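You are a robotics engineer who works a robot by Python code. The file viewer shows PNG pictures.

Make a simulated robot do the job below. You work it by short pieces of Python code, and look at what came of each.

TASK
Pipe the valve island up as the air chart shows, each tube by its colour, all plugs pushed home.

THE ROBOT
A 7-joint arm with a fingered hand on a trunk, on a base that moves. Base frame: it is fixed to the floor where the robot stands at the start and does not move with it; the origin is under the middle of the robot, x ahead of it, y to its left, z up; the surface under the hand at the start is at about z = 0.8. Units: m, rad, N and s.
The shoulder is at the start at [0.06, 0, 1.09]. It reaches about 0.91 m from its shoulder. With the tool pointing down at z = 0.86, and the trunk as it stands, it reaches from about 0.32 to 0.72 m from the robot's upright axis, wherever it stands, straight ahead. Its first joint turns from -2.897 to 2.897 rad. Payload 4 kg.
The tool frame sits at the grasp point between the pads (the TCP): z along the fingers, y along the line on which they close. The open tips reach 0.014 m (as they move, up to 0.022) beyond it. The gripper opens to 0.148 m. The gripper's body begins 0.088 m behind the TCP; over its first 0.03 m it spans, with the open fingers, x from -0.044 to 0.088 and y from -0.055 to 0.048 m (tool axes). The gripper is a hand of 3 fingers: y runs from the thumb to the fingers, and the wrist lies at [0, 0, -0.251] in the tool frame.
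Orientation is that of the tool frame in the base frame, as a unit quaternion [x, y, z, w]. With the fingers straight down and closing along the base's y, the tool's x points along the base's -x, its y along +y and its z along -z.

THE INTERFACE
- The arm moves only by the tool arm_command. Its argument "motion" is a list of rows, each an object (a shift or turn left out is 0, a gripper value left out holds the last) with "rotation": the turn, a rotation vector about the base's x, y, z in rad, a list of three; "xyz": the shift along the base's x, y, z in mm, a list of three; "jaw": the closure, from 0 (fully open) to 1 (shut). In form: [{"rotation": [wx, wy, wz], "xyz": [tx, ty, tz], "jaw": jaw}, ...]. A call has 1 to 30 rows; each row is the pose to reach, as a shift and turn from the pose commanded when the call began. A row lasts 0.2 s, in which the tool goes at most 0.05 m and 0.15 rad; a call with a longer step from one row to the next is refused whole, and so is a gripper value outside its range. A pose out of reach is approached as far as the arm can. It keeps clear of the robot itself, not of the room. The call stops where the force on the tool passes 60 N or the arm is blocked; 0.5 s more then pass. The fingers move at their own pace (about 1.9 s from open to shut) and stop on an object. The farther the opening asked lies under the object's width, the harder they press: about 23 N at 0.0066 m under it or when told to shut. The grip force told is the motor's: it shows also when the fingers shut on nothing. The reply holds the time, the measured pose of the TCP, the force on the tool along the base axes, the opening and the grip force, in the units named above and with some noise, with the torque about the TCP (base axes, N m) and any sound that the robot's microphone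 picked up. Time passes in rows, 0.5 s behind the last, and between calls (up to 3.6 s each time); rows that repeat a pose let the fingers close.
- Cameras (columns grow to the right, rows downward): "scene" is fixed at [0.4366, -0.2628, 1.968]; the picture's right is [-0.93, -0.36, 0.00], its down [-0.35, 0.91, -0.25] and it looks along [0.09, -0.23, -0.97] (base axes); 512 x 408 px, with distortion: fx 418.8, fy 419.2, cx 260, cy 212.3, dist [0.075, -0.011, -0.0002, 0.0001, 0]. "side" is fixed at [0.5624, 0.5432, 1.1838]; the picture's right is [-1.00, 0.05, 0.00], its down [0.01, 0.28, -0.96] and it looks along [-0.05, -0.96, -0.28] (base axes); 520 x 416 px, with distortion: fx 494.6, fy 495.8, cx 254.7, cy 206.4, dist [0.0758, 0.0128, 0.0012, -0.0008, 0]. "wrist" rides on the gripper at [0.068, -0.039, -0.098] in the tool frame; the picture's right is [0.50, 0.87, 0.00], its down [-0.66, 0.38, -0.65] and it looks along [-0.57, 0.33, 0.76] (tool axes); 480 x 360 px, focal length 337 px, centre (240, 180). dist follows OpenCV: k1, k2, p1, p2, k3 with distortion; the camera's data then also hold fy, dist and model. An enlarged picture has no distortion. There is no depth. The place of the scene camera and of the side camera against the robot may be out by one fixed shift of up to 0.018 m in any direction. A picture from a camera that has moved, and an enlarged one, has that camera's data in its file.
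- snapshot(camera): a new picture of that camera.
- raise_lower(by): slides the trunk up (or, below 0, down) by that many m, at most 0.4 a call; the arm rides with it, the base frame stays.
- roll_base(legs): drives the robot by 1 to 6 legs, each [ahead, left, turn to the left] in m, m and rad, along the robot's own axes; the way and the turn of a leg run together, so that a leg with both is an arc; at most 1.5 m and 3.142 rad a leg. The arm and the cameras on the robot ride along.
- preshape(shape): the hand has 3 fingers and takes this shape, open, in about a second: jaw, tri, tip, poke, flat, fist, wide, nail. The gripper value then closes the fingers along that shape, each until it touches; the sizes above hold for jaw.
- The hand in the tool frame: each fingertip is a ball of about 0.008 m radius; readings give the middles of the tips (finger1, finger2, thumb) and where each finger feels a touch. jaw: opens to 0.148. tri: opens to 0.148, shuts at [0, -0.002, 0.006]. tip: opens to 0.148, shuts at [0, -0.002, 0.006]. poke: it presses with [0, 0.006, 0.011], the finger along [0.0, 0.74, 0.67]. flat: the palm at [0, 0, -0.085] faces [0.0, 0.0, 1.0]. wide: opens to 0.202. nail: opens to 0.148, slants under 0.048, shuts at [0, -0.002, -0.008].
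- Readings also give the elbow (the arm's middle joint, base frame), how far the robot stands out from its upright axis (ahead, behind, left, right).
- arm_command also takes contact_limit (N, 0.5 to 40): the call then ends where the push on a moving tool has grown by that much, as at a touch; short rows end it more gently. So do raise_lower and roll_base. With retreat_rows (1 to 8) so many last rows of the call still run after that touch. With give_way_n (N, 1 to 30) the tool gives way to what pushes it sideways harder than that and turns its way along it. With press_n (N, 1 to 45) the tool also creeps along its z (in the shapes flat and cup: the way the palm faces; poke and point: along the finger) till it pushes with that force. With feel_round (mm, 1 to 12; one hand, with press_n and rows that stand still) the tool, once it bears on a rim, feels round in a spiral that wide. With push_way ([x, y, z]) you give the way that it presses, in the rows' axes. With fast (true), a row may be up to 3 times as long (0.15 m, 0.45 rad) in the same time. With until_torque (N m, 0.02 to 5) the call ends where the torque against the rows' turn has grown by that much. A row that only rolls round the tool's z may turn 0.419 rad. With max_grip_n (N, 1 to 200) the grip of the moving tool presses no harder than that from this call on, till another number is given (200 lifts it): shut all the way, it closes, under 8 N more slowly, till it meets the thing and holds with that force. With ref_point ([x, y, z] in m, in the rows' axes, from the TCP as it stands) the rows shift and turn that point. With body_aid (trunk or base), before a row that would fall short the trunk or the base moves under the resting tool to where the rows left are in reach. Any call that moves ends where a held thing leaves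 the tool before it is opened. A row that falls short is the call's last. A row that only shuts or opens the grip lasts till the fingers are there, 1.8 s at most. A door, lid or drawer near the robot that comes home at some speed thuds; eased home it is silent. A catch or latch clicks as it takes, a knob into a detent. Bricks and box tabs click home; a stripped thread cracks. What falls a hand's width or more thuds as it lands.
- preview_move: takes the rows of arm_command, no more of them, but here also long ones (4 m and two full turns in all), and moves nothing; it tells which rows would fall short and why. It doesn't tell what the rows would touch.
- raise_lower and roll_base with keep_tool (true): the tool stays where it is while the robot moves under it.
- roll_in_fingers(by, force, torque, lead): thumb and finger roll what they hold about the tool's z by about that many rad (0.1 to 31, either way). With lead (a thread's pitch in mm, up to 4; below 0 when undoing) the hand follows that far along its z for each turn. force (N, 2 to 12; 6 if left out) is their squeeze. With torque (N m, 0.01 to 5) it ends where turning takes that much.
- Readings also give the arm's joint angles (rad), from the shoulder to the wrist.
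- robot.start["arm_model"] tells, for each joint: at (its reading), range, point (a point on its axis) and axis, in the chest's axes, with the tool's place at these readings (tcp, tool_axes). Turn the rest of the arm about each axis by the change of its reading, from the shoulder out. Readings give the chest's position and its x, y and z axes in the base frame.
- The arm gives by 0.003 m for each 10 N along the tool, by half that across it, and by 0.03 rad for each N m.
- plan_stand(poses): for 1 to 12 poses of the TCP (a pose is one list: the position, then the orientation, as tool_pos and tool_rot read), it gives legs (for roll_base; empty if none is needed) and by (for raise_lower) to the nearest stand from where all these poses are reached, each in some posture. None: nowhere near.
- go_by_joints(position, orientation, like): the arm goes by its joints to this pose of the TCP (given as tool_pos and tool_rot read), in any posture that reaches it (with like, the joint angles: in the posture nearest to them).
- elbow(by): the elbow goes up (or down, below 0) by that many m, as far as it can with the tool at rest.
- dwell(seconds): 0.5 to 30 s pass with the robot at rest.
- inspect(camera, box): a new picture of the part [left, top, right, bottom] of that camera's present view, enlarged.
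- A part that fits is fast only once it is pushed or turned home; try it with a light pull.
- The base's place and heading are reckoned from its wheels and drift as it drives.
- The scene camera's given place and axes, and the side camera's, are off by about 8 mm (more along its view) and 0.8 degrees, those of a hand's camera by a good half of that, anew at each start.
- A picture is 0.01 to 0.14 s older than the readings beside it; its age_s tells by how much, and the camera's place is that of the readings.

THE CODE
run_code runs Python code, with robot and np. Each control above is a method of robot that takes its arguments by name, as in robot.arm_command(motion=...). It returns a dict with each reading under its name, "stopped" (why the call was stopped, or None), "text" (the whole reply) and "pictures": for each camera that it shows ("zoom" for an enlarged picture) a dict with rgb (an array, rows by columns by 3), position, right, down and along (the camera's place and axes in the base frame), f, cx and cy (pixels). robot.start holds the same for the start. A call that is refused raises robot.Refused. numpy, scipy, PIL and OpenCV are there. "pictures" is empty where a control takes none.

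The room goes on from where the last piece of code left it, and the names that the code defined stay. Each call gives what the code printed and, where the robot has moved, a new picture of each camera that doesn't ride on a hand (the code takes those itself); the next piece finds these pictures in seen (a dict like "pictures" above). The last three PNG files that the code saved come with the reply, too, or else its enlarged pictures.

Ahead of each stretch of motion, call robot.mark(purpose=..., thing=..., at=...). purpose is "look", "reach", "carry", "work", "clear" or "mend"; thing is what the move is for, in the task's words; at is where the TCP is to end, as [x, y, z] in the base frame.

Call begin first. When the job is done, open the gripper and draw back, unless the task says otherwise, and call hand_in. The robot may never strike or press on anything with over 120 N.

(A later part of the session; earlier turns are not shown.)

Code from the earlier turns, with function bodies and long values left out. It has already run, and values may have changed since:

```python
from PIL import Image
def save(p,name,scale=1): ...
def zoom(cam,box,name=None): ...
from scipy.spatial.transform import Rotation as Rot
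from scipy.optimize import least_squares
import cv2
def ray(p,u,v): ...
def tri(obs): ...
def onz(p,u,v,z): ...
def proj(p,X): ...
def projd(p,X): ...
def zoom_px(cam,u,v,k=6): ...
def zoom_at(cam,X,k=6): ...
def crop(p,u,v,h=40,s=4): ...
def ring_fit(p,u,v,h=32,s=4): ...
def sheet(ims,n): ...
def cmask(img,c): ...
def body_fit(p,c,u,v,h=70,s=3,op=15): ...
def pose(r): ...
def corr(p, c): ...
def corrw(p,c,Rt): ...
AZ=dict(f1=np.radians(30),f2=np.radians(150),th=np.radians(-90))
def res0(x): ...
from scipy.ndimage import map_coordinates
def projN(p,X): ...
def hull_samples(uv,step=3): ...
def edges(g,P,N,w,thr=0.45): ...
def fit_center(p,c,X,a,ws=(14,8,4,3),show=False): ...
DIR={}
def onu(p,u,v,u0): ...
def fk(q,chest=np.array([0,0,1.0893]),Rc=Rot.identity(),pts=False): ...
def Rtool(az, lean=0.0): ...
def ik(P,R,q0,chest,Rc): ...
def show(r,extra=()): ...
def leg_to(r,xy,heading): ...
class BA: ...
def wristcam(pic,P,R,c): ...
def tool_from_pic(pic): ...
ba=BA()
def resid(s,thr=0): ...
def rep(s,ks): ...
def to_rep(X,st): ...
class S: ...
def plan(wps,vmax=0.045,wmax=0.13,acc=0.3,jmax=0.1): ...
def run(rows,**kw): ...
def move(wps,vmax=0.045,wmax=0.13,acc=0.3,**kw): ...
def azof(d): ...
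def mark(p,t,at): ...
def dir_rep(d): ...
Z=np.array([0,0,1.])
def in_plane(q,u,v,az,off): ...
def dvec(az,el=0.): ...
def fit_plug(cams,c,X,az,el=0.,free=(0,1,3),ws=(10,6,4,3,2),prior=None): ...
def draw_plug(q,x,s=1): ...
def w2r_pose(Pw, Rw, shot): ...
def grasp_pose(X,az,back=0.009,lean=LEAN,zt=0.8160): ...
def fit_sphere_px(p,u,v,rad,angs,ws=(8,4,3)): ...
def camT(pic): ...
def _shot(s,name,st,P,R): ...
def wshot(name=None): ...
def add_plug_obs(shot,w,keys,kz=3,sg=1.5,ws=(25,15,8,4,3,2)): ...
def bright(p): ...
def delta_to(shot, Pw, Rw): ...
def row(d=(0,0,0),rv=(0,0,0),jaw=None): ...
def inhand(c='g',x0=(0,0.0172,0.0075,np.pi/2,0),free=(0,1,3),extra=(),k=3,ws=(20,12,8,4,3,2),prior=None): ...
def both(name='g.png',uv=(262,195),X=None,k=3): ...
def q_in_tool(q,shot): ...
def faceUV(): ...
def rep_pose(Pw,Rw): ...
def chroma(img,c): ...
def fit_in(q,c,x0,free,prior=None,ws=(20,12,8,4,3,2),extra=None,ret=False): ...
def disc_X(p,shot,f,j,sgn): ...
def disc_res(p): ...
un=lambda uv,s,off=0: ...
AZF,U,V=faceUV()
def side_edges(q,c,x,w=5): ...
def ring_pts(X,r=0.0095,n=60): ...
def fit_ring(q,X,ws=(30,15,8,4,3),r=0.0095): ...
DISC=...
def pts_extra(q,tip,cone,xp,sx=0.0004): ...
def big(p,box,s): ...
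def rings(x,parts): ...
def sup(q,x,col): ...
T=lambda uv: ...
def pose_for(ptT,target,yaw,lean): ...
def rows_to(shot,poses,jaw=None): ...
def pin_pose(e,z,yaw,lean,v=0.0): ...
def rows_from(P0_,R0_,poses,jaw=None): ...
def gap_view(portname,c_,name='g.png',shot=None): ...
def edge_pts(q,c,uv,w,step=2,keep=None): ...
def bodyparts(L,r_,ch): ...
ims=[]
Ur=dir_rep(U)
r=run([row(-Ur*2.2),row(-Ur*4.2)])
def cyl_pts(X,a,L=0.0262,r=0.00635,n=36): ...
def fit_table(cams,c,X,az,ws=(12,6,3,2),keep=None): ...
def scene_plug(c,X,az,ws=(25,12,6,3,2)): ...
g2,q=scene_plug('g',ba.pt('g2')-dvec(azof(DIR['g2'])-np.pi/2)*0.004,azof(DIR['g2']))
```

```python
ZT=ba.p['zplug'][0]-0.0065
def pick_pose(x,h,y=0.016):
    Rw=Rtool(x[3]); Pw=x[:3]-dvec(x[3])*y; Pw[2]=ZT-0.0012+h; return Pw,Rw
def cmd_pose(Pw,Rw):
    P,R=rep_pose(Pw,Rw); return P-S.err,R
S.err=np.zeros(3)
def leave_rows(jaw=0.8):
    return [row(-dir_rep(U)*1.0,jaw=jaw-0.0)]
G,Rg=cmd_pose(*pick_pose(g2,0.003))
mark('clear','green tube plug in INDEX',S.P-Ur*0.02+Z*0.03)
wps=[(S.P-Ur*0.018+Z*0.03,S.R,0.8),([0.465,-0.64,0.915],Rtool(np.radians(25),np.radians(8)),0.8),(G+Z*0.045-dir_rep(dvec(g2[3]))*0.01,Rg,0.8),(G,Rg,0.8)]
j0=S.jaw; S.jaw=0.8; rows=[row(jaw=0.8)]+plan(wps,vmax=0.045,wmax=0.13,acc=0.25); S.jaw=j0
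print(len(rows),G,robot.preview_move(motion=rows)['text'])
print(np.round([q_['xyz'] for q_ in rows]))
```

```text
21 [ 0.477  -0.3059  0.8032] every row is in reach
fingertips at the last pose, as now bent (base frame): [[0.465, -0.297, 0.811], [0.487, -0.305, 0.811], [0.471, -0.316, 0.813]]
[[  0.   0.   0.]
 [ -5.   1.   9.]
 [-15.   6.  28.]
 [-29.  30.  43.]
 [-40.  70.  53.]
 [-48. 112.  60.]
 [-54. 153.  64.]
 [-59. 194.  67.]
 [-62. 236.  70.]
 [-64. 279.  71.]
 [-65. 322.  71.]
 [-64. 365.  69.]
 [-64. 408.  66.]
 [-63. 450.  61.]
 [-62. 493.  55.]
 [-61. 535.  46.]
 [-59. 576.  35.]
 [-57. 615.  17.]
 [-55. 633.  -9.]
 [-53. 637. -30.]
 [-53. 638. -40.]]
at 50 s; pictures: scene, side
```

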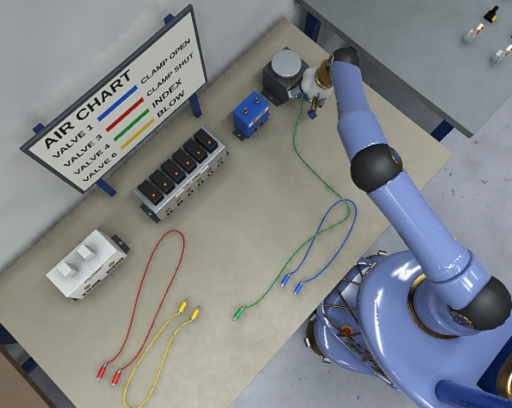

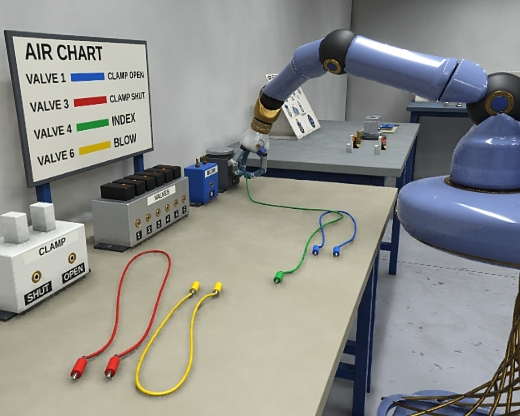

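```python
def soften(rows,fr=(0.6,0.87,1.0)):
    a,b=rows[-2],rows[-1]
    return rows[:-1]+[row(np.array(a['xyz'])*(1-f)+np.array(b['xyz'])*f,np.array(a['rotation'])*(1-f)+np.array(b['rotation'])*f,b['jaw']) for f in fr]
rows=soften(rows)
mark('reach','second green tube plug',G)
r=run(rows); show(r,['touch','fingertips'])
def new_shot():
    w=wshot(); nm='S%d'%len(ba.shots); ba.shot(nm,S.st,*tool_from_pic(w)); S.w=w; S.shot=nm; return w,nm
def look_table(c,x,hs=None):
    # the plug lying on the bench, in the tool frame, from the wrist picture; the hand's height from the side camera's view of the joints
    w,nm=new_shot(); q=ba.cam('wrist',w,nm); z=zoom_px('wrist',*proj(q,x[:3]),k=3); q=ba.cam('wrist',z,nm)
    xw=fit_table([q],c,x[:3],x[3],ws=(30,15,8,4,3,2)); Pt,Rt=ba.tool(nm)
    print('tool',Pt,'in tool',Rt.inv().apply(xw[:3]-Pt)*1000,np.degrees(azof(Rt.inv().apply(dvec(xw[3])))))
    h=zoom_at('side',x[:3]+Z*0.015); Image.fromarray(sheet([draw_plug(q,xw,1.8),draw_plug(ba.cam('side',h),x,1.55)],2)).save('g.png')
    return xw,z,h
xw,zt_,ht_=look_table('g',g2)
```

```text
time 55.6; stopped None; tool_pos [0.4758, -0.3087, 0.8016]; ft_force [0.4, 0.7, 0.0]; ft_torque [-0.03, 0.01, 0.01]; width 0.0289; gripper_force 0.1; joint angles [-1.194, 0.899, -0.588, 1.751, 0.721, 0.717, -1.421]; touch None; fingertips [[0.0203, 0.012, -0.0082], [-0.02, 0.0112, -0.0074], [-0.0001, -0.0227, -0.0085]]; 
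plug [ 0.4821 -0.273   0.8079] moved [1.1 0.6] az 72.5 res 0.21 207
tool [ 0.4737 -0.2905  0.8021] in tool [-2.6545 19.2248 -5.8484] 89.58933077156449
at 56 s; pictures: scene, side, g.png
```

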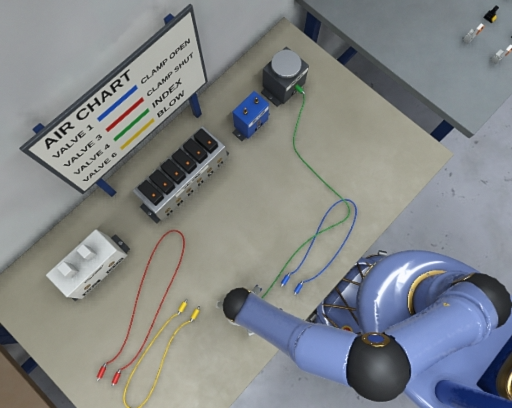

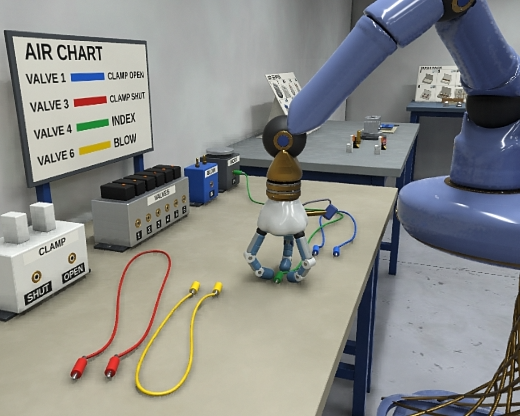

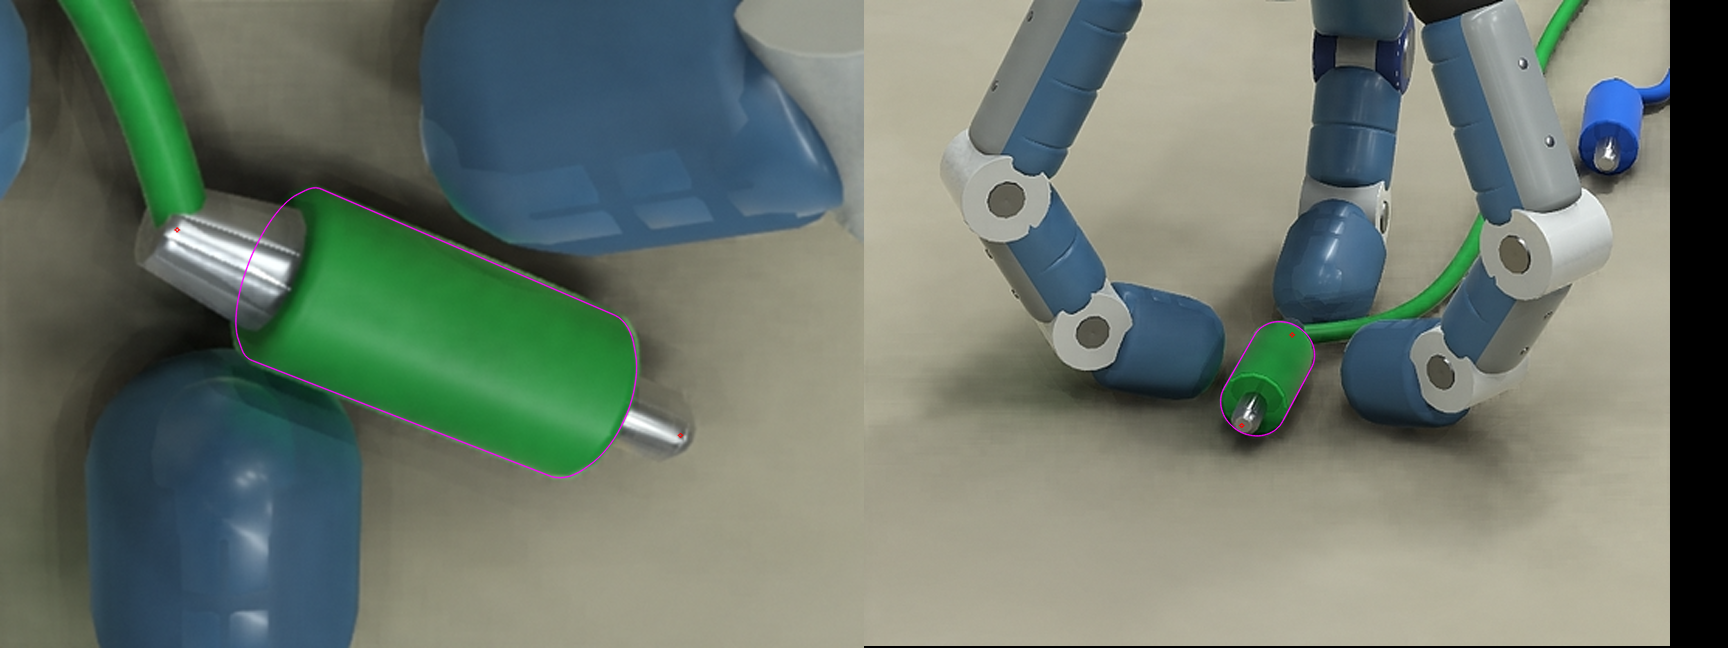

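```python
def find_disc(q,X,nrm,rad,ws=(14,7,4,3)):
    g=cv2.GaussianBlur(np.asarray(q['rgb']).astype(float).mean(2),(0,0),0.8)
    e1=np.cross(nrm,Z); e1/=np.linalg.norm(e1); e2=np.cross(nrm,e1); th=np.linspace(0,2*np.pi,48,endpoint=False)
    uv=projN(q,X+rad*(np.outer(np.cos(th),e1)+np.outer(np.sin(th),e2))); c0=proj(q,X)
    # coarse: best inside/outside contrast
    best=None; W=ws[0]
    inn=(uv-c0)*0.7; out=(uv-c0)*1.4
    for du in np.arange(-W,W+.1,1):
        for dv in np.arange(-W,W+.1,1):
            c=c0+[du,dv]; a=map_coordinates(g,(c+inn).T[::-1],order=1,mode='nearest'); b=map_coordinates(g,(c+out).T[::-1],order=1,mode='nearest')
            sc=np.mean(np.clip(b-a,-20,60))
            if best is None or sc>best[0]: best=(sc,c)
    c=best[1]; s=1.
    for w in (3,2):
        P,N=hull_samples(c+(uv-c0)*s,1.5); s_=np.arange(-w,w+.01,0.25); E=[]
        for p,n in zip(P,N):
            pr=map_coordinates(g,[p[1]+s_*n[1],p[0]+s_*n[0]],order=1,mode='nearest'); E.append(p+n*s_[np.argmax(np.gradient(pr))])
        E=np.array(E); sup_=((uv-c0)@N.T).max(0)
        y=least_squares(lambda y:N@y[:2]+y[2]*sup_-(E*N).sum(1),np.r_[c,s],loss='cauchy',f_scale=0.5).x; c=y[:2]; s=y[2]
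    return c,s,best[0]
def add_discs(shot,cam,pic,which,j0,sj,W=14,sg=1.0,draw=None):
    if 'j_'+shot not in ba.p: ba.add('j_'+shot,j0,sj)
    P,R=ba.tool(shot); q=ba.cam(cam,pic,shot)
    for f,j,sgn in which:
        az=AZ[f]; n=R.apply([-np.sin(az),np.cos(az),0]); X=P+R.apply(disc_X(ba.p,shot,f,j,sgn)); u0=proj(q,X)
        if not(12<u0[0]<q['rgb'].shape[1]-12 and 12<u0[1]<q['rgb'].shape[0]-12): continue
        c,s,sc=find_disc(q,X,n,(0.0036,0.0033)[j],ws=(W,)); print(' disc',cam,f,j,np.round(c,1),np.round(c-u0,1),round(s,2),round(sc))
        if sc>18 and 0.8<s<1.2: DISC.append((shot,cam,pic,f,j,sgn,*c,sg))
FRONT=[('f2',0,-1),('f2',1,-1),('f1',0,1),('f1',1,1)]; REAR1=[('f1',0,-1),('f1',1,-1)]
J80=[0.0603,-0.0455,0.0425,-0.01685]
def local_solve(shot,more=()):
    # only what depends on this shot
    o,t,d,pr=ba.obs,ba.tips,list(DISC),ba.pr
    free=[k for k in ('n_'+shot,'j_'+shot)+tuple(more) if k in ba.p]
    ba.obs=[a for a in o if (a[6]==shot and a[1]=='wrist') or a[0] in more]; ba.tips=[]; DISC[:]=[a for a in d if a[0]==shot]; ex=ba.extra
    if not DISC: ba.extra=[]
    ba.pr={k:v for k,v in pr.items() if k in free}
    try: out=ba.solve(free=free); print('solve',out,'n',np.round(ba.p['n_'+shot]*1000,2),'sd',np.round(ba.sd['n_'+shot][:3]*1000,2),np.round(ba.fun,1))
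    finally: ba.obs,ba.tips,ba.pr,ba.extra=o,t,pr,ex; DISC[:]=d
nm=S.shot; ba.add('g2b',g2[:2],0.0004); ba.obs.append(('g2b','wrist',zt_,*proj(ba.cam('wrist',zt_,nm),xw[:3]),1.5,nm))
add_discs(nm,'side',ht_,FRONT,J80,0.0003); local_solve(nm,('g2b',))
Pt,Rt=ba.tool(nm); xin=Rt.inv().apply(ba.pt('g2b')-Pt); print(Pt,xin*1000)
```

```text
disc side f2 0 [ 91.4 128.4] [-2.4  0.2] 1.02 60
 disc side f2 1 [147.1 214. ] [-4.5  2.4] 1.02 60
 disc side f1 0 [419.4 164. ] [2.5 0.8] 1.03 60
 disc side f1 1 [371.5 239.9] [3.3 3.4] 1.03 60
solve (np.float64(8.593400822575745), 22) n [-0.07 -0.29 -0.6   0.15 -0.16  0.27] sd [0.18 0.36 0.26] [ 0.  -0.5 -0.1 -0.3 -0.7  0.1 -0.1  0.1  0.8  0.1  1.8 -0.9  3.4  0.5  0.9  0.5  1.4 -0.1 -0.9  0.3 -0.6 -0.4]
[ 0.4736 -0.2907  0.8015] [-2.0459 18.743  -6.4456]
at 56 s; pictures: none, as the robot has not moved
```

```python
def close_on(xin,yaw_err,thing,y=0.016,x=-0.0004):
    d=S.R.apply([xin[0]-x,xin[1]-y,0])*1000; d[2]=-(xin[2]+0.0084)*1000; rv=[0,0,float(yaw_err)]
    mark('reach',thing,S.P+d/1000)
    rows=[row(d,rv,0.86)]*4+[row(d,rv,0.95)]*2
    r=run(rows,press_n=3,max_grip_n=3.5); show(r,['fingertips','touch','mean force']); return r
r=close_on(xin,0.0,'second green tube plug')
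w,nm=new_shot(); zJ2,hJ2=both(uv=(272,205),X=g2[:3]+Z*0.015)
```

```text
time 57.3; stopped None; tool_pos [0.4788, -0.3055, 0.7995]; ft_force [0.2, 0.4, 0.9]; ft_torque [0.01, -0.02, 0.02]; width 0.0138; gripper_force 3.6; joint angles [-1.19, 0.908, -0.583, 1.738, 0.721, 0.717, -1.415]; fingertips [[0.0124, 0.007, -0.0089], [-0.0119, 0.007, -0.0084], [0.0004, -0.0133, -0.0093]]; touch [[0.008, 0.0077, -0.0062], [-0.0081, 0.0068, -0.0062], None]; mean force [-0.11, -0.08, 2.47];
at 57 s; pictures: scene, side, g.png
```

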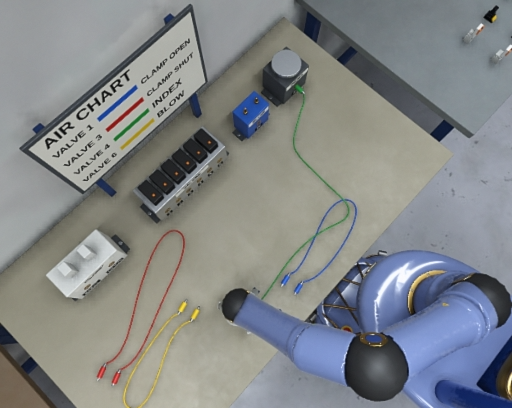

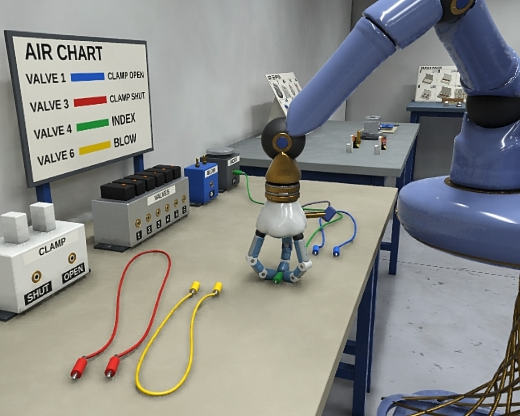

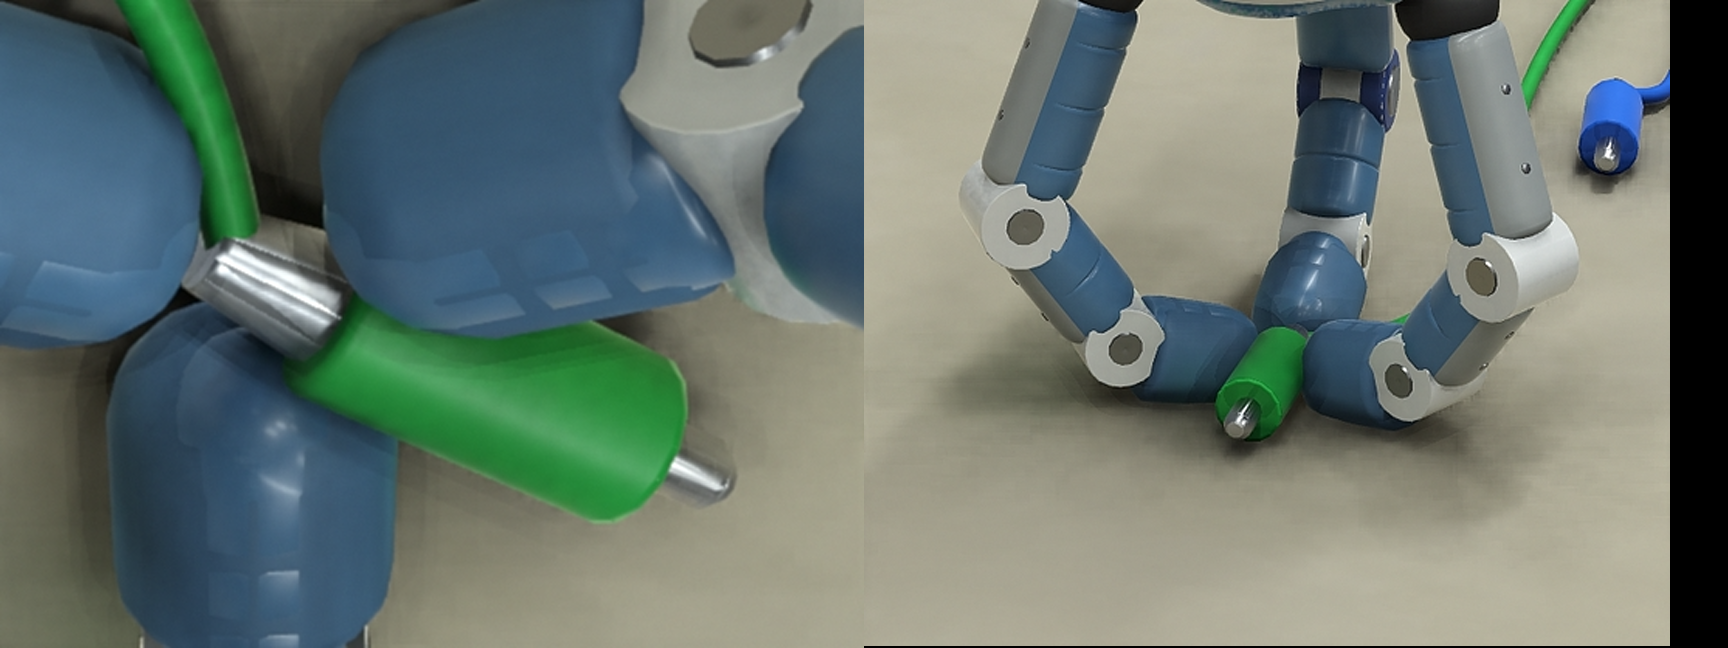

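```python
JP=[0.0555,-0.0433,0.0358,-0.0158]
def wrist_keep(q,x):
    ax=proj(q,x[:3]+0.01*dvec(x[3],x[4]))-proj(q,x[:3]); ax/=np.linalg.norm(ax); c0=proj(q,x[:3]); half=np.max((projN(q,cyl_pts(x[:3],dvec(x[3],x[4])))-c0)@ax); nn=np.array([-ax[1],ax[0]])
    rgb=np.asarray(q['rgb']).astype(float)
    def keep(p,n):
        t=(p-c0)@ax/half; side=n@nn
        if n@ax<-0.8: return False
        if side<0 and t<0.5: return False
        if side<0:
            o=np.clip(np.round(p+5*n).astype(int),0,[479,359]); col=rgb[o[1],o[0]]
            if col[2]-col[0]>0.25*col.mean(): return False
        return True
    return keep
def fit_hand(qw,c,x0,free,qs=None,extra=None,ws=(24,14,8,4,3)):
    x=np.array(x0,float); free=list(free)
    for w in ws:
        D=[(qw,*edge_pts(qw,c,projN(qw,cyl_pts(x[:3],dvec(x[3],x[4]))),w,keep=wrist_keep(qw,x)))]
        if qs is not None: D.append((qs,*edge_pts(qs,c,projN(qs,cyl_pts(x[:3],dvec(x[3],x[4]))),max(3,w/2),step=1)))
        def f(y):
            xx=x.copy(); xx[free]=y; pts=cyl_pts(xx[:3],dvec(xx[3],xx[4])); out=[(E*NN).sum(1)-(projN(q,pts)@NN.T).max(0) for q,E,NN in D]
            out=np.concatenate(out); sc=max(1.0,w/5); out=np.sign(out)*sc*np.sqrt(np.log1p((out/sc)**2))
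            return out if extra is None else np.r_[out,extra(xx)]
        s=least_squares(f,x[free],x_scale=np.array([.001,.001,.001,.03,.03])[free],diff_step=None); x[free]=s.x
    print('in hand',np.round(x[:3]*1000,2),np.round(np.degrees(x[3:]),1),'res',round(float(np.median(abs(s.fun))),2),[len(d[1]) for d in D],'tip',np.round((x[:3]+0.022*dvec(x[3],x[4]))*1000,2),'pinch',np.round((x[:3]-0.009*dvec(x[3],x[4]))*1000,2))
    ims=[]
    for (q,E,NN),sc in zip(D,(2,1.7)):
        im=cv2.resize(big(q,(0,0,q['rgb'].shape[1],q['rgb'].shape[0]),1),None,fx=sc,fy=sc,interpolation=cv2.INTER_CUBIC)
        for parts in (bodyparts(.0262,.00635,.0005),[(.013,.0025),(.0205,.0025),(.022,.0014)],[(-.013,.004),(-.022,.0027)]):
            cv2.polylines(im,[cv2.convexHull(np.round(((projN(q,rings(x,parts))+.5)*sc-.5)*8).astype(np.int32))],True,(255,0,255),1,cv2.LINE_AA,3)
        for e in E[::2]: cv2.circle(im,(int(round((e[0]+.5)*sc-.5)),int(round((e[1]+.5)*sc-.5))),1,(255,255,0),-1)
        ims.append(im)
    Image.fromarray(sheet(ims,2) if len(ims)>1 else ims[0]).save('g.png')
    return x
add_discs(nm,'side',hJ2,FRONT,JP,0.001); add_discs(nm,'wrist',S.w,REAR1,JP,0.001,W=6); local_solve(nm)
Pt,Rt=ba.tool(nm); print(Pt,ba.p['j_'+nm], 'plug z in tool',Pt[2]-ba.p['zplug'][0])
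x0=np.array([-0.001,0.017,-0.0083,np.pi/2,0])
xa=fit_hand(camT(zJ2),'g',x0,(0,1,3))
xb=fit_hand(camT(zJ2),'g',xa,(0,1,2,3,4),ws=(4,3))
xJ2=fit_hand(camT(zJ2),'g',xa,(0,1,2,3),qs=q_in_tool(ba.cam('side',hJ2),nm),ws=(14,8,4,3))
```

```text
disc side f2 0 [103.7 146.1] [-1.4  0.5] 1.01 60
 disc side f2 1 [168.4 224.6] [-0.7  0.3] 1.02 60
 disc side f1 0 [397.9 178.4] [-1.3  0.9] 1.03 60
 disc side f1 1 [344.3 245.5] [-2.1  0.9] 1.02 60
 disc wrist f1 0 [448.7 184. ] [-0.   0.4] 1.03 42
 disc wrist f1 1 [330.  148.1] [-1.2  0.4] 1.01 53
solve (np.float64(0.4357611159621433), 22) n [ 0.42  0.11 -0.2  -0.18 -0.33 -0.13] sd [0.18 0.82 0.42] [ 0.5  0.1 -0.2 -0.1 -0.2 -0.1 -0.  -0.1 -0.3  0.   0.1  0.1  0.2  0.3 -0.2 -0.2  0.  -0.3  0.1 -0.2  0.3 -0. ]
[ 0.4754 -0.2888  0.7989] [ 0.0555 -0.0434  0.0355 -0.0158] plug z in tool -0.009057292570015307
in hand [-1.19 19.05 -8.3 ] [90.9  0. ] res 0.34 [154] tip [-1.52 41.05 -8.3 ] pinch [-1.05 10.05 -8.3 ]
in hand [-1.92 19.81 -7.37] [90.8 -0.6] res 0.33 [153] tip [-2.22 41.81 -7.61] pinch [-1.8  10.81 -7.28]
in hand [-0.73 18.56 -8.82] [90.9  0. ] res 0.48 [156, 136] tip [-1.09 40.56 -8.82] pinch [-0.58  9.56 -8.82]
at 57 s; pictures: g.png
```

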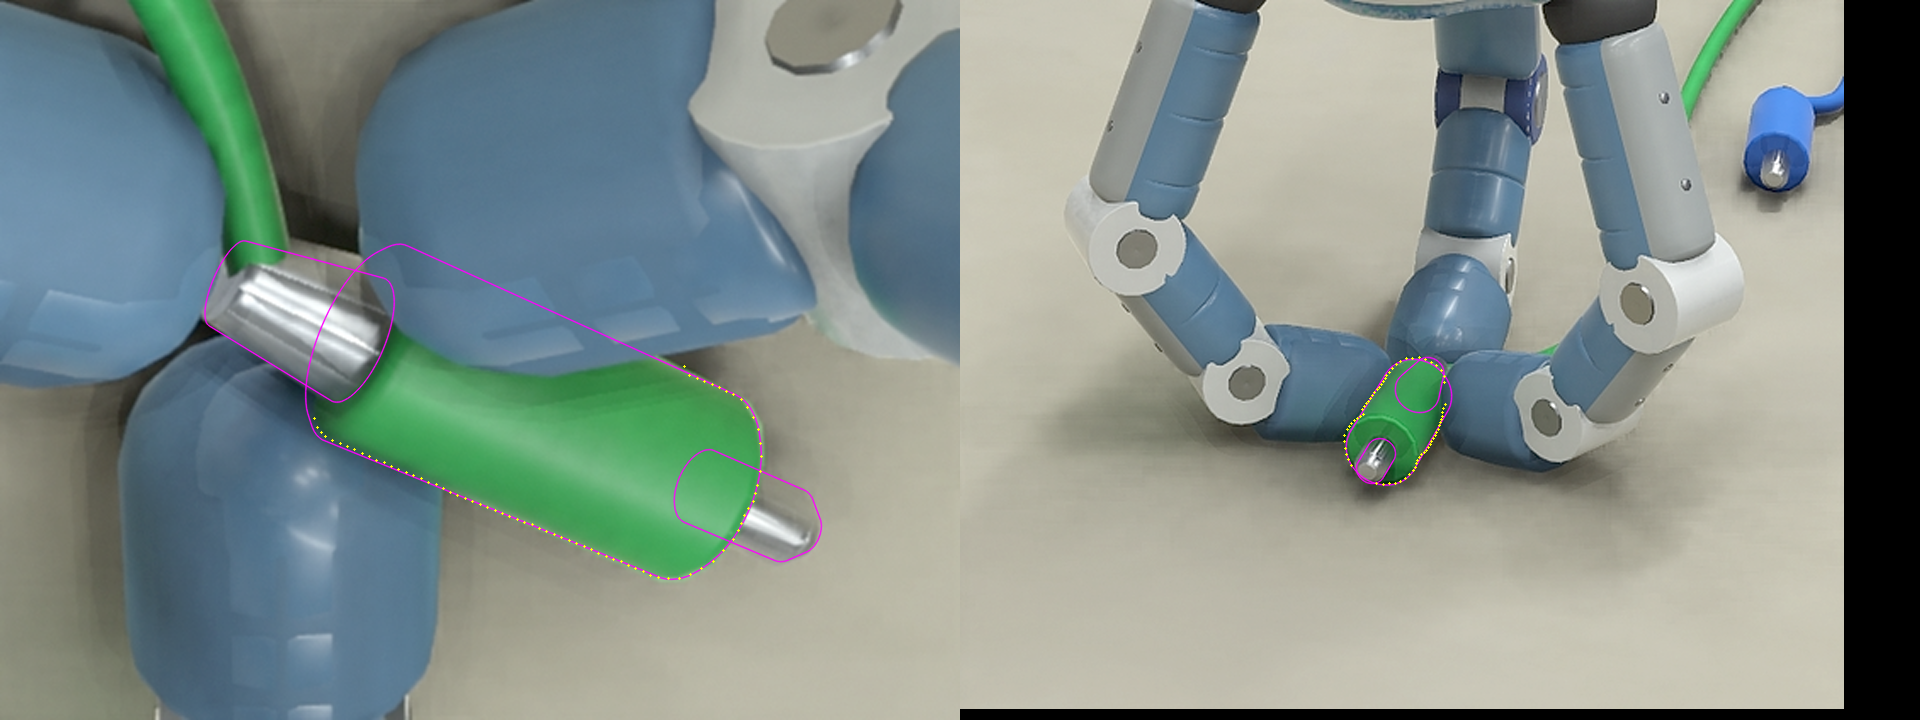

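```python
mark('carry','second green tube plug to valve 4',S.P+Z*0.02)
r=run([row([0,0,5]),row([0,0,12]),row([0,0,20])]); show(r,['fingertips','touch'])
w,nm=new_shot(); zK2,hK2=both(uv=(272,205),X=g2[:3]+Z*0.03)
add_discs(nm,'side',hK2,FRONT,JP,0.001); add_discs(nm,'wrist',S.w,REAR1,JP,0.001,W=6); local_solve(nm)
xK2=fit_hand(camT(zK2),'g',xJ2,(0,1,2,3,4),qs=q_in_tool(ba.cam('side',hK2),nm),ws=(14,8,4,3))
```

```text
time 58.3; stopped stopped in row 3: the held thing left the tool; the commanded pose is now the measured one; tool_pos [0.4787, -0.3068, 0.8031]; ft_force [-0.5, -0.5, -0.8]; ft_torque [0.02, -0.03, 0.07]; width 0.0118; gripper_force 3.7; joint angles [-1.189, 0.897, -0.585, 1.738, 0.709, 0.724, -1.408]; fingertips [[0.0117, 0.0063, -0.0081], [-0.012, 0.006, -0.0083], [0.0004, -0.0133, -0.0093]]; touch [[0.0062, 0.0059, -0.0081], [-0.0056, 0.0058, -0.0071], None]; 
 disc side f2 0 [104.3 179. ] [ 2.6 -0.1] 1.01 60
 disc side f2 1 [168.4 257.4] [ 2.6 -0.7] 1.01 60
 disc side f1 0 [394.5 210.9] [-1.7  0.2] 1.02 59
 disc side f1 1 [341.9 278.2] [-1.5 -0.1] 1.01 60
 disc wrist f1 0 [442.1 183.9] [-6.6  0.3] 1.01 39
 disc wrist f1 1 [326.1 147.5] [-5.2 -0.2] 1.0 52
solve (np.float64(4.197681249060902), 22) n [-0.04  0.06  0.45 -0.24 -0.62 -0.09] sd [0.19 0.82 0.43] [-0.   0.1  0.5 -0.1 -0.3 -0.  -0.9  0.6 -0.9  0.6  0.6  0.3  0.4  0.7 -0.4 -0.5 -0.6 -0.3  0.7 -0.5  1.8  0.4]
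in hand [-1.2  17.79 -7.47] [93.3  3.2] res 0.53 [150, 142] tip [-2.47 39.72 -6.25] pinch [-0.67  8.82 -7.97]
at 59 s; pictures: scene, side, g.png
```

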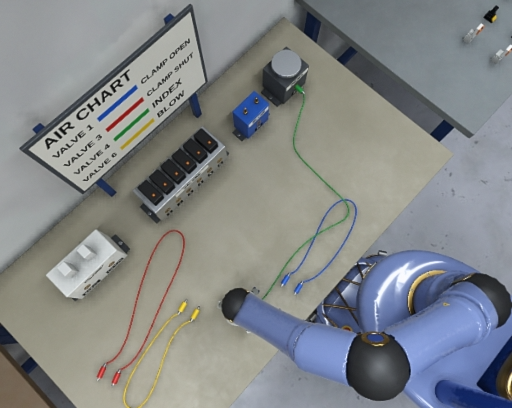

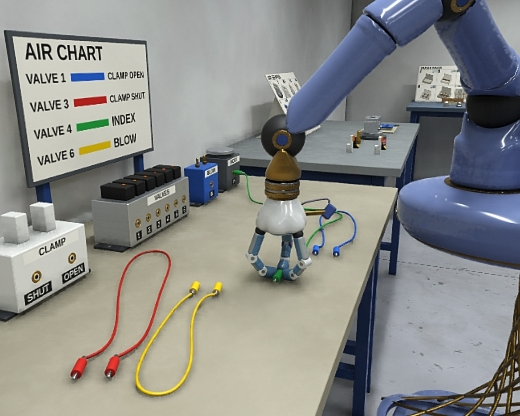

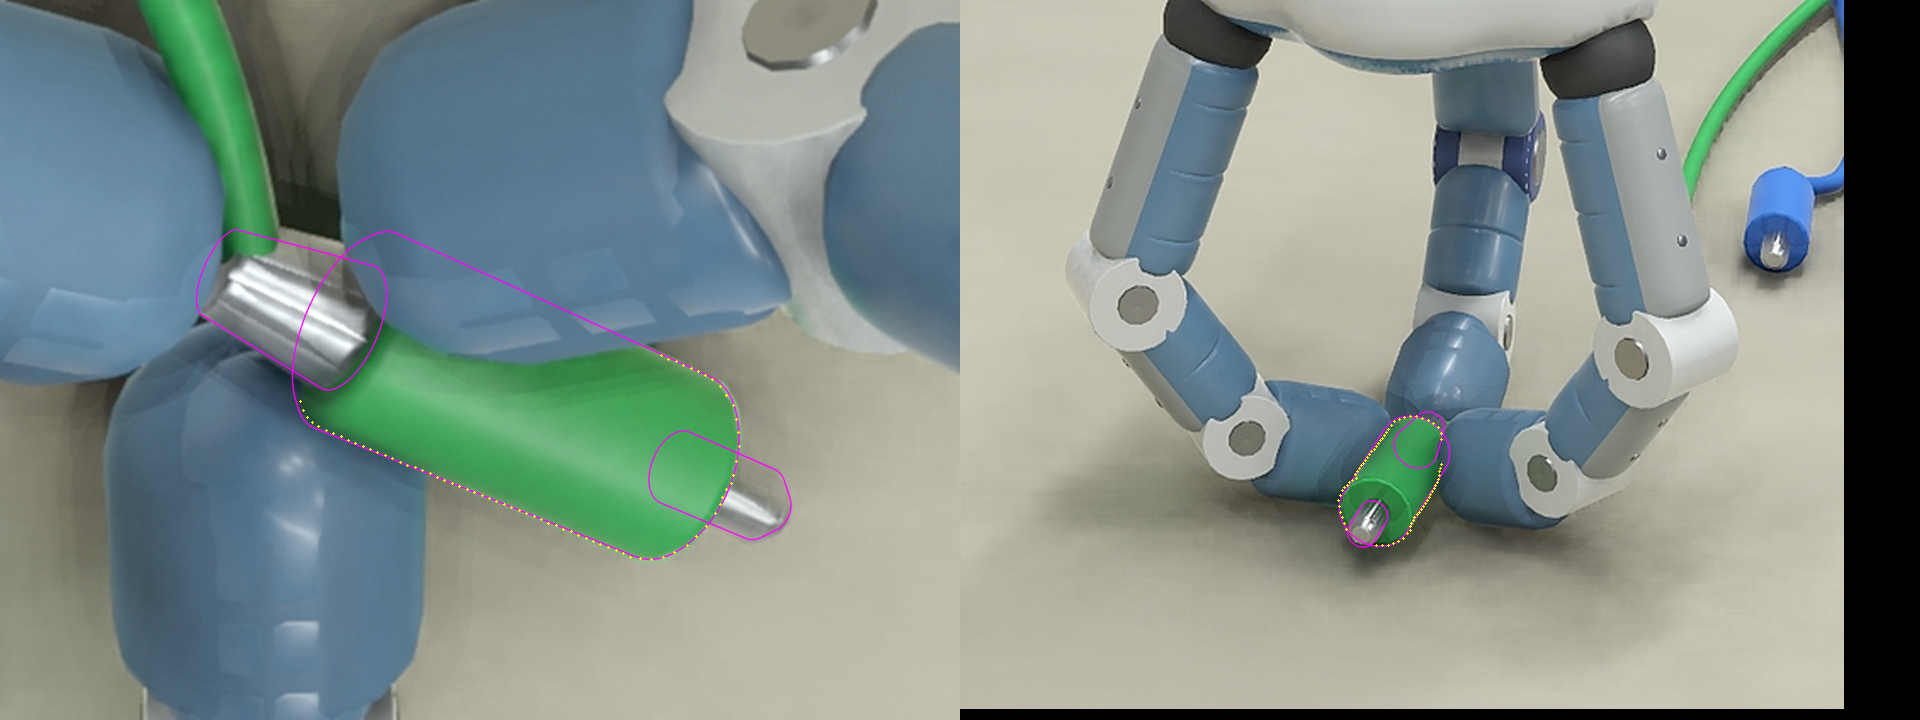

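```python
def sync():
    # after a stop the commanded pose is the true measured one
    P,R=ba.tool(S.shot); S.P,S.R=rep_pose(P,R); S.P=S.P-S.err
def carry_rows(portname,tipT,yaw_in,gap=0.004,lean=9,mid=(),vmax=0.035):
    Pw,Rw=pose_for_(tipT,ba.pt(portname)-U*gap,yaw_in,lean); Pe,Re=cmd_pose(Pw,Rw); Ur=dir_rep(U)
    rv=(Re*S.R.inv()).as_rotvec()
    wps=[(S.P+Z*0.03,Rot.from_rotvec(rv*0.03)*S.R)]+list(mid)+[(Pe-Ur*0.04+Z*0.006,Re),(Pe,Re)]
    return soften(plan(wps,vmax=vmax,wmax=0.13,acc=0.25),(0.7,1.0)),Pe
def pose_for_(ptT,target,yaw,lean):
    Rw=Rtool(AZF+np.radians(yaw),np.radians(lean)); return target-Rw.apply(ptT),Rw
sync()
rows,Pe=carry_rows('v4',np.array([-0.0024,0.0395,-0.0040]),2.5); print(len(rows),Pe,robot.preview_move(motion=rows)['text'])
mark('carry','second green tube plug to valve 4',Pe)
r=run(rows); show(r,['fingertips','touch'])
w,nm=new_shot(); zP,hP=both(uv=(285,215),X=ba.pt('v4')-U*0.02+Z*0.01,k=3); save(w,'wF.png',2)
```

```text
20 [ 0.6731 -0.5713  0.8416] every row is in reach
fingertips at the last pose, as now bent (base frame): [[0.683, -0.562, 0.85], [0.674, -0.585, 0.85], [0.661, -0.567, 0.848]]
time 63.0; stopped None; tool_pos [0.6737, -0.5721, 0.8414]; ft_force [0.1, 0.0, -0.1]; ft_torque [0.01, 0.03, 0.0]; width 0.0117; gripper_force 3.7; joint angles [-0.653, 1.248, -0.908, 1.019, 0.942, 1.075, -0.18]; fingertips [[0.0117, 0.0063, -0.0081], [-0.012, 0.006, -0.0083], [0.0004, -0.0133, -0.0093]]; touch [[0.0055, 0.0058, -0.007], [-0.0058, 0.0066, -0.0068], None];
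at 63 s; pictures: scene, side, g.png, wF.png
```

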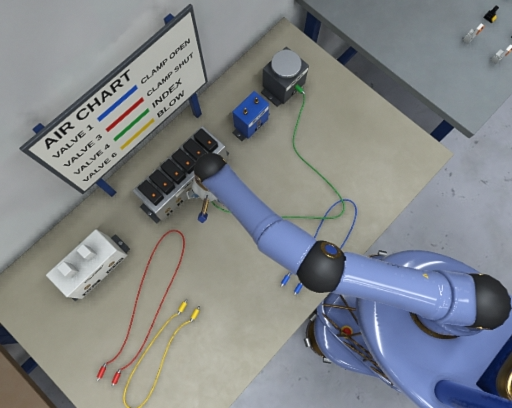

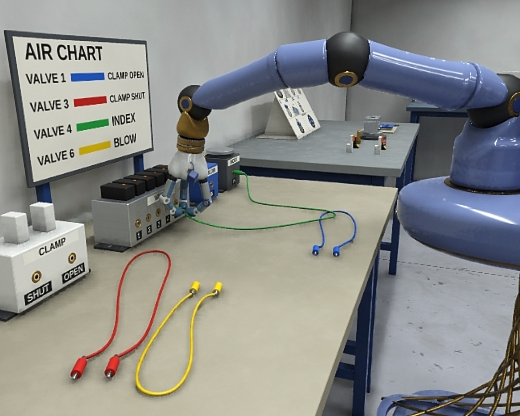

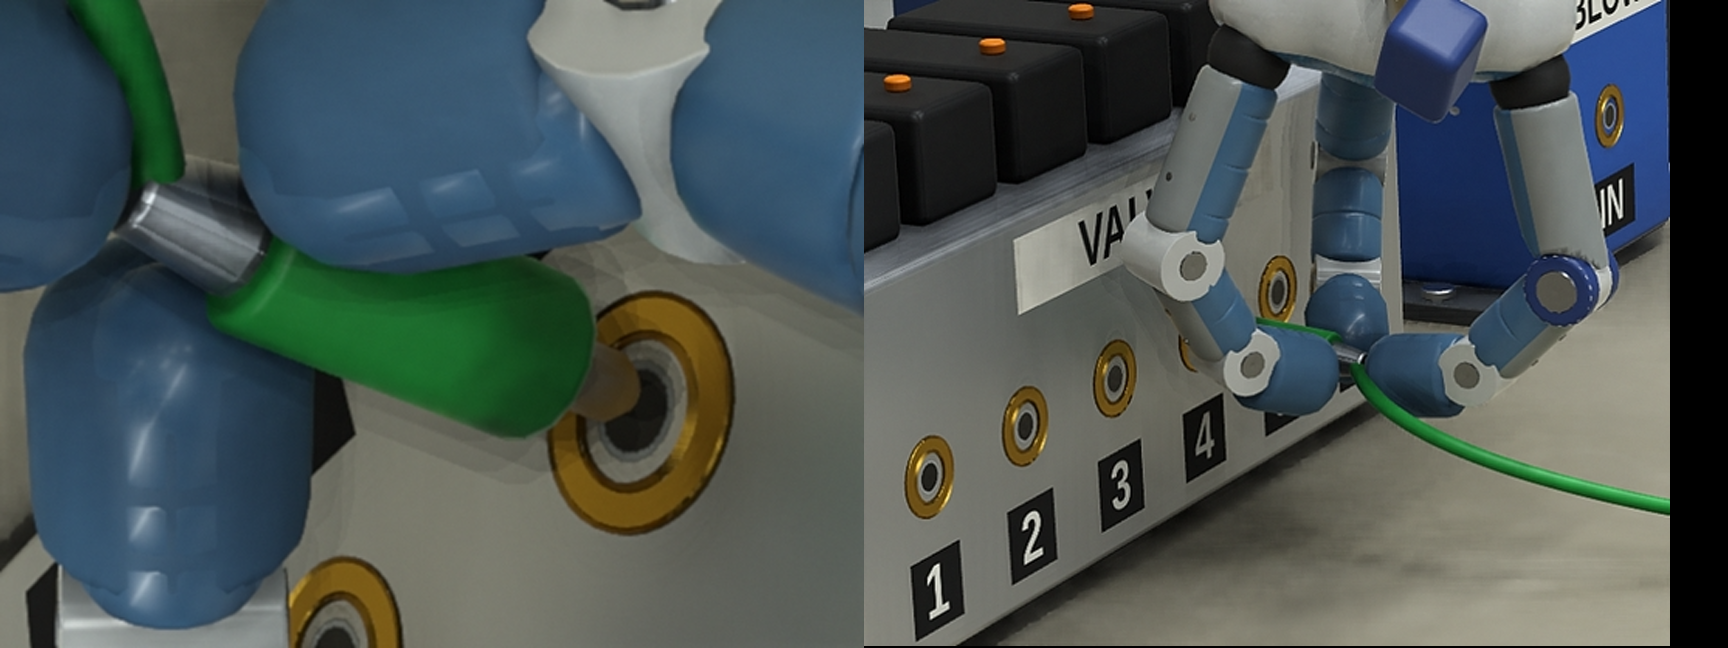

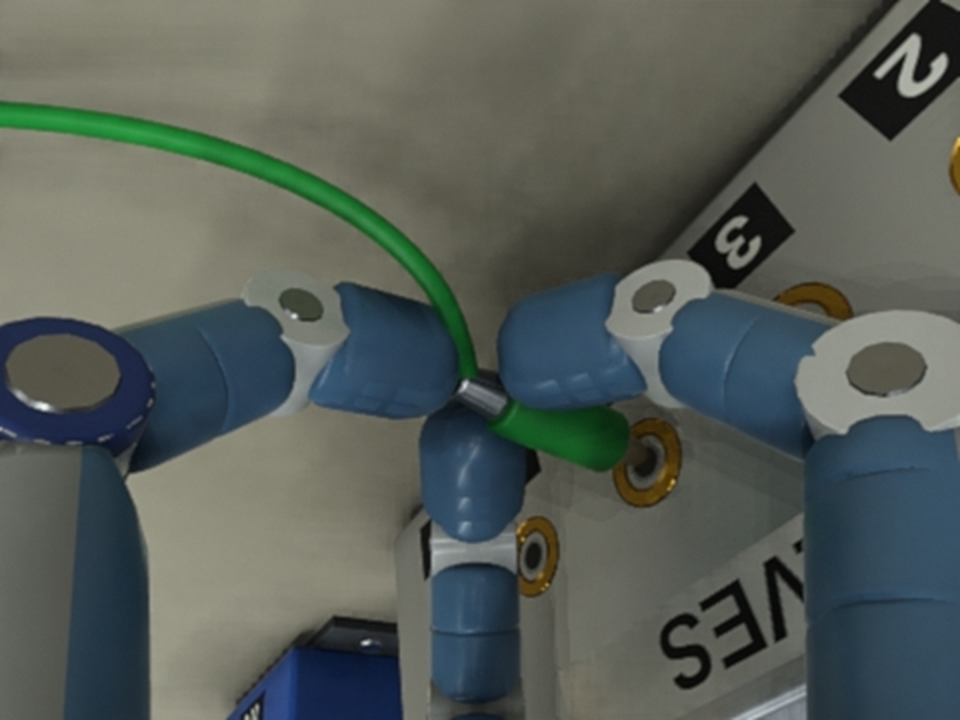

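```python
def add_ring(shot,k,kz=3,off=(0,0),z=None):
    X=ba.pt(k); u,v=proj(ba.cam('wrist',S.w,shot),X)
    if not(10<u<470 and 10<v<350): return
    z=z or zoom_px('wrist',u+off[0],v+off[1],k=kz); q=ba.cam('wrist',z,shot); c,sc,E=fit_ring(q,X); print(' ring',k,np.round(c-proj(q,X),1),round(sc,3),len(E))
    ba.obs.append((k,'wrist',z,*c,1.0 if len(E)>70 else 2.5,shot))
def at_port(k,c,x0,xp,others=(),zw=None,hs=None):
    nm=S.shot
    add_ring(nm,k,z=zw)
    for o in others: add_ring(nm,o)
    add_discs(nm,'side',hs,REAR1,JP,0.0012); add_discs(nm,'wrist',S.w,REAR1,JP,0.0012,W=8); local_solve(nm)
    Pt,Rt=ba.tool(nm); out=[]
    for wt in (0.0,1.0):
        x=fit_hand(camT(zw),c,x0,(0,1,2,3,4),extra=lambda xx:[((xx[:3]-0.009*dvec(xx[3],xx[4]))[0]-xp)/0.0001*(wt+0.05)])
        a=dvec(x[3],x[4]); d=(ba.pt(k)-(Pt+Rt.apply(x[:3]+0.022*a)))@np.c_[U,V,Z]*1000; aw=Rt.apply(a)@np.c_[U,V,Z]
        print('   port - tip',np.round(d,1),'yaw,pitch',np.round(np.degrees(aw[1:]),1))
    qs=q_in_tool(ba.cam('side',hs),nm); c0=np.round(proj(qs,x[:3])).astype(int); l,t=c0[0]-70,c0[1]-45; im=big(hs,(l,t,l+140,t+90),7).copy()
    for parts in (bodyparts(.0262,.00635,.0005),[(.013,.0025),(.0205,.0025),(.022,.0014)],[(-.013,.004),(-.022,.0027)]):
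        cv2.polylines(im,[cv2.convexHull(np.round(((projN(qs,rings(x,parts))+.5-[l,t])*7-.5)*8).astype(np.int32))],True,(255,0,255),1,cv2.LINE_AA,3)
    Image.fromarray(sheet([np.array(Image.open('g.png')),im],2)).save('g.png')
    return x
x0=xK2.copy(); x0[2]+=0.0015; x0[4]=0.1
xP=at_port('v4','g',x0,-0.0007,('v5',),zP,hP)
```

```text
ring v4 [9.8 6.3] 1.008 78
 ring v5 [10.8  4.5] 0.986 52
 disc side f1 0 [211.9 171.3] [8.8 0.4] 1.02 60
 disc side f1 1 [250.2 235.1] [8.7 0.6] 1.02 60
 disc wrist f1 0 [442. 184.] [-6.7  0.4] 1.01 60
 disc wrist f1 1 [326.1 147.9] [-5.1  0.1] 1.02 59
solve (np.float64(6.3108312599934475), 22) n [-2.13  1.54  0.17  0.86 -0.24  0.68] sd [0.29 0.54 0.36] [ 0.2 -0.5 -0.2 -0.3 -2.4  1.7  0.2  0.4 -0.1  0.3 -1.   0.3 -1.1  0.4 -0.7  0.6 -0.3  0.7  0.   0.6  0.4  1. ]
in hand [-1.22 18.25 -6.81] [95.8  7.8] res 0.22 [138] tip [-3.43 39.93 -3.82] pinch [-0.32  9.38 -8.03]
   port - tip [ 3.  -1.1  0.4] yaw,pitch [-3.3  1. ]
in hand [-1.56 18.6  -6.47] [95.5  8.3] res 0.25 [136] tip [-3.66 40.26 -3.29] pinch [-0.7   9.73 -7.77]
   port - tip [ 2.6 -0.9  0.9] yaw,pitch [-3.1  0.6]
at 63 s; pictures: g.png
```

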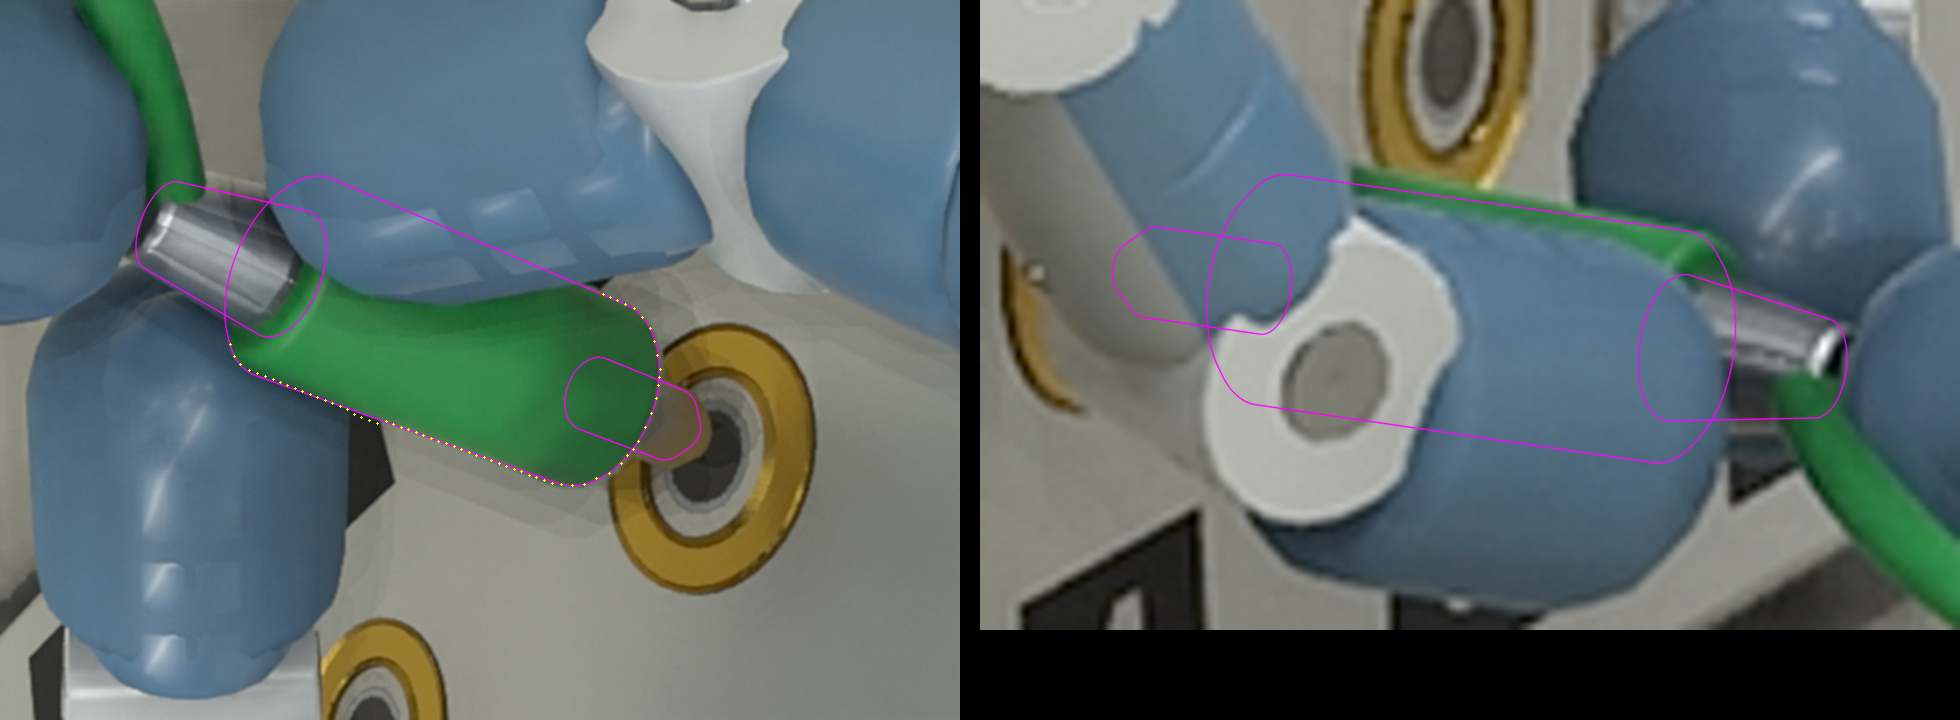

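```python
def top_edge(qs,c,x,w=6):
    g=cv2.GaussianBlur(cmask(qs['rgb'],c),(0,0),0.6); P,N=hull_samples(projN(qs,cyl_pts(x[:3],dvec(x[3],x[4]))),1); s_=np.arange(-w,w+.01,0.25); E=[];NN=[]
    for p,n in zip(P,N):
        if n[1]>-0.9: continue
        pr=map_coordinates(g,[p[1]+s_*n[1],p[0]+s_*n[0]],order=1,mode='nearest'); i0=np.argmax(pr)
        if pr[i0]<0.5: continue
        dv=-np.gradient(pr); dv[:i0]=0; i=np.argmax(dv)
        if dv[i]<0.03 or i>len(s_)-3: continue
        a_,b_=max(0,i-4),min(len(s_),i+5); ww=np.maximum(dv[a_:b_],0)**2; E.append(p+n*(s_[a_:b_]@ww/ww.sum())); NN.append(n)
    return np.array(E),np.array(NN)
def port_fit(k,c,x0,xp,zw,hs,wx=0.5):
    nm=S.shot; Pt,Rt=ba.tool(nm); qs=q_in_tool(ba.cam('side',hs),nm); x=np.array(x0)
    x=fit_hand(camT(zw),c,x,(0,1,2,3,4),extra=lambda xx:[((xx[:3]-0.009*dvec(xx[3],xx[4]))[0]-xp)/0.0001])
    for it in range(2):
        E,NN=top_edge(qs,c,x)
        def ex(xx):
            out=[((xx[:3]-0.009*dvec(xx[3],xx[4]))[0]-xp)/0.0001*wx]
            if len(E)>3:
                e=(E*NN).sum(1)-(projN(qs,cyl_pts(xx[:3],dvec(xx[3],xx[4])))@NN.T).max(0); out=np.r_[out,np.sign(e)*np.sqrt(np.log1p(e*e))*1.5]
            return out
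        x=fit_hand(camT(zw),c,x,(0,1,2,3,4),extra=ex,ws=(4,3))
    a=dvec(x[3],x[4]); d=(ba.pt(k)-(Pt+Rt.apply(x[:3]+0.022*a)))@np.c_[U,V,Z]*1000; aw=Rt.apply(a)@np.c_[U,V,Z]
    print('   top edge pts',len(E),'port - tip',np.round(d,1),'yaw,pitch',np.round(np.degrees(aw[1:]),1))
    c0=np.round(proj(qs,x[:3])).astype(int); l,t=c0[0]-70,c0[1]-45; im=big(hs,(l,t,l+140,t+90),7).copy()
    for parts in (bodyparts(.0262,.00635,.0005),[(.013,.0025),(.0205,.0025),(.022,.0014)],[(-.013,.004),(-.022,.0027)]):
        cv2.polylines(im,[cv2.convexHull(np.round(((projN(qs,rings(x,parts))+.5-[l,t])*7-.5)*8).astype(np.int32))],True,(255,0,255),1,cv2.LINE_AA,3)
    for e in E: cv2.circle(im,tuple(int(v) for v in (e+.5-[l,t])*7),1,(255,255,0),-1)
    Image.fromarray(sheet([np.array(Image.open('g.png')),im],2)).save('g.png')
    return x
xP=port_fit('v4','g',xP,-0.0007,zP,hP)
```

```text
in hand [-1.51 18.48 -6.41] [95.2  7.1] res 0.25 [139] tip [-3.5  40.22 -3.69] pinch [-0.7   9.58 -7.52]
in hand [-0.97 17.68 -7.1 ] [93.9  5.2] res 0.26 [141] tip [-2.46 39.54 -5.12] pinch [-0.36  8.73 -7.91]
in hand [-1.18 18.26 -6.83] [96.1  8.2] res 0.25 [138] tip [-3.48 39.91 -3.69] pinch [-0.24  9.4  -8.12]
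   top edge pts 52 port - tip [ 3.  -1.1  0.6] yaw,pitch [-3.6  0.7]
at 63 s; pictures: g.png
```

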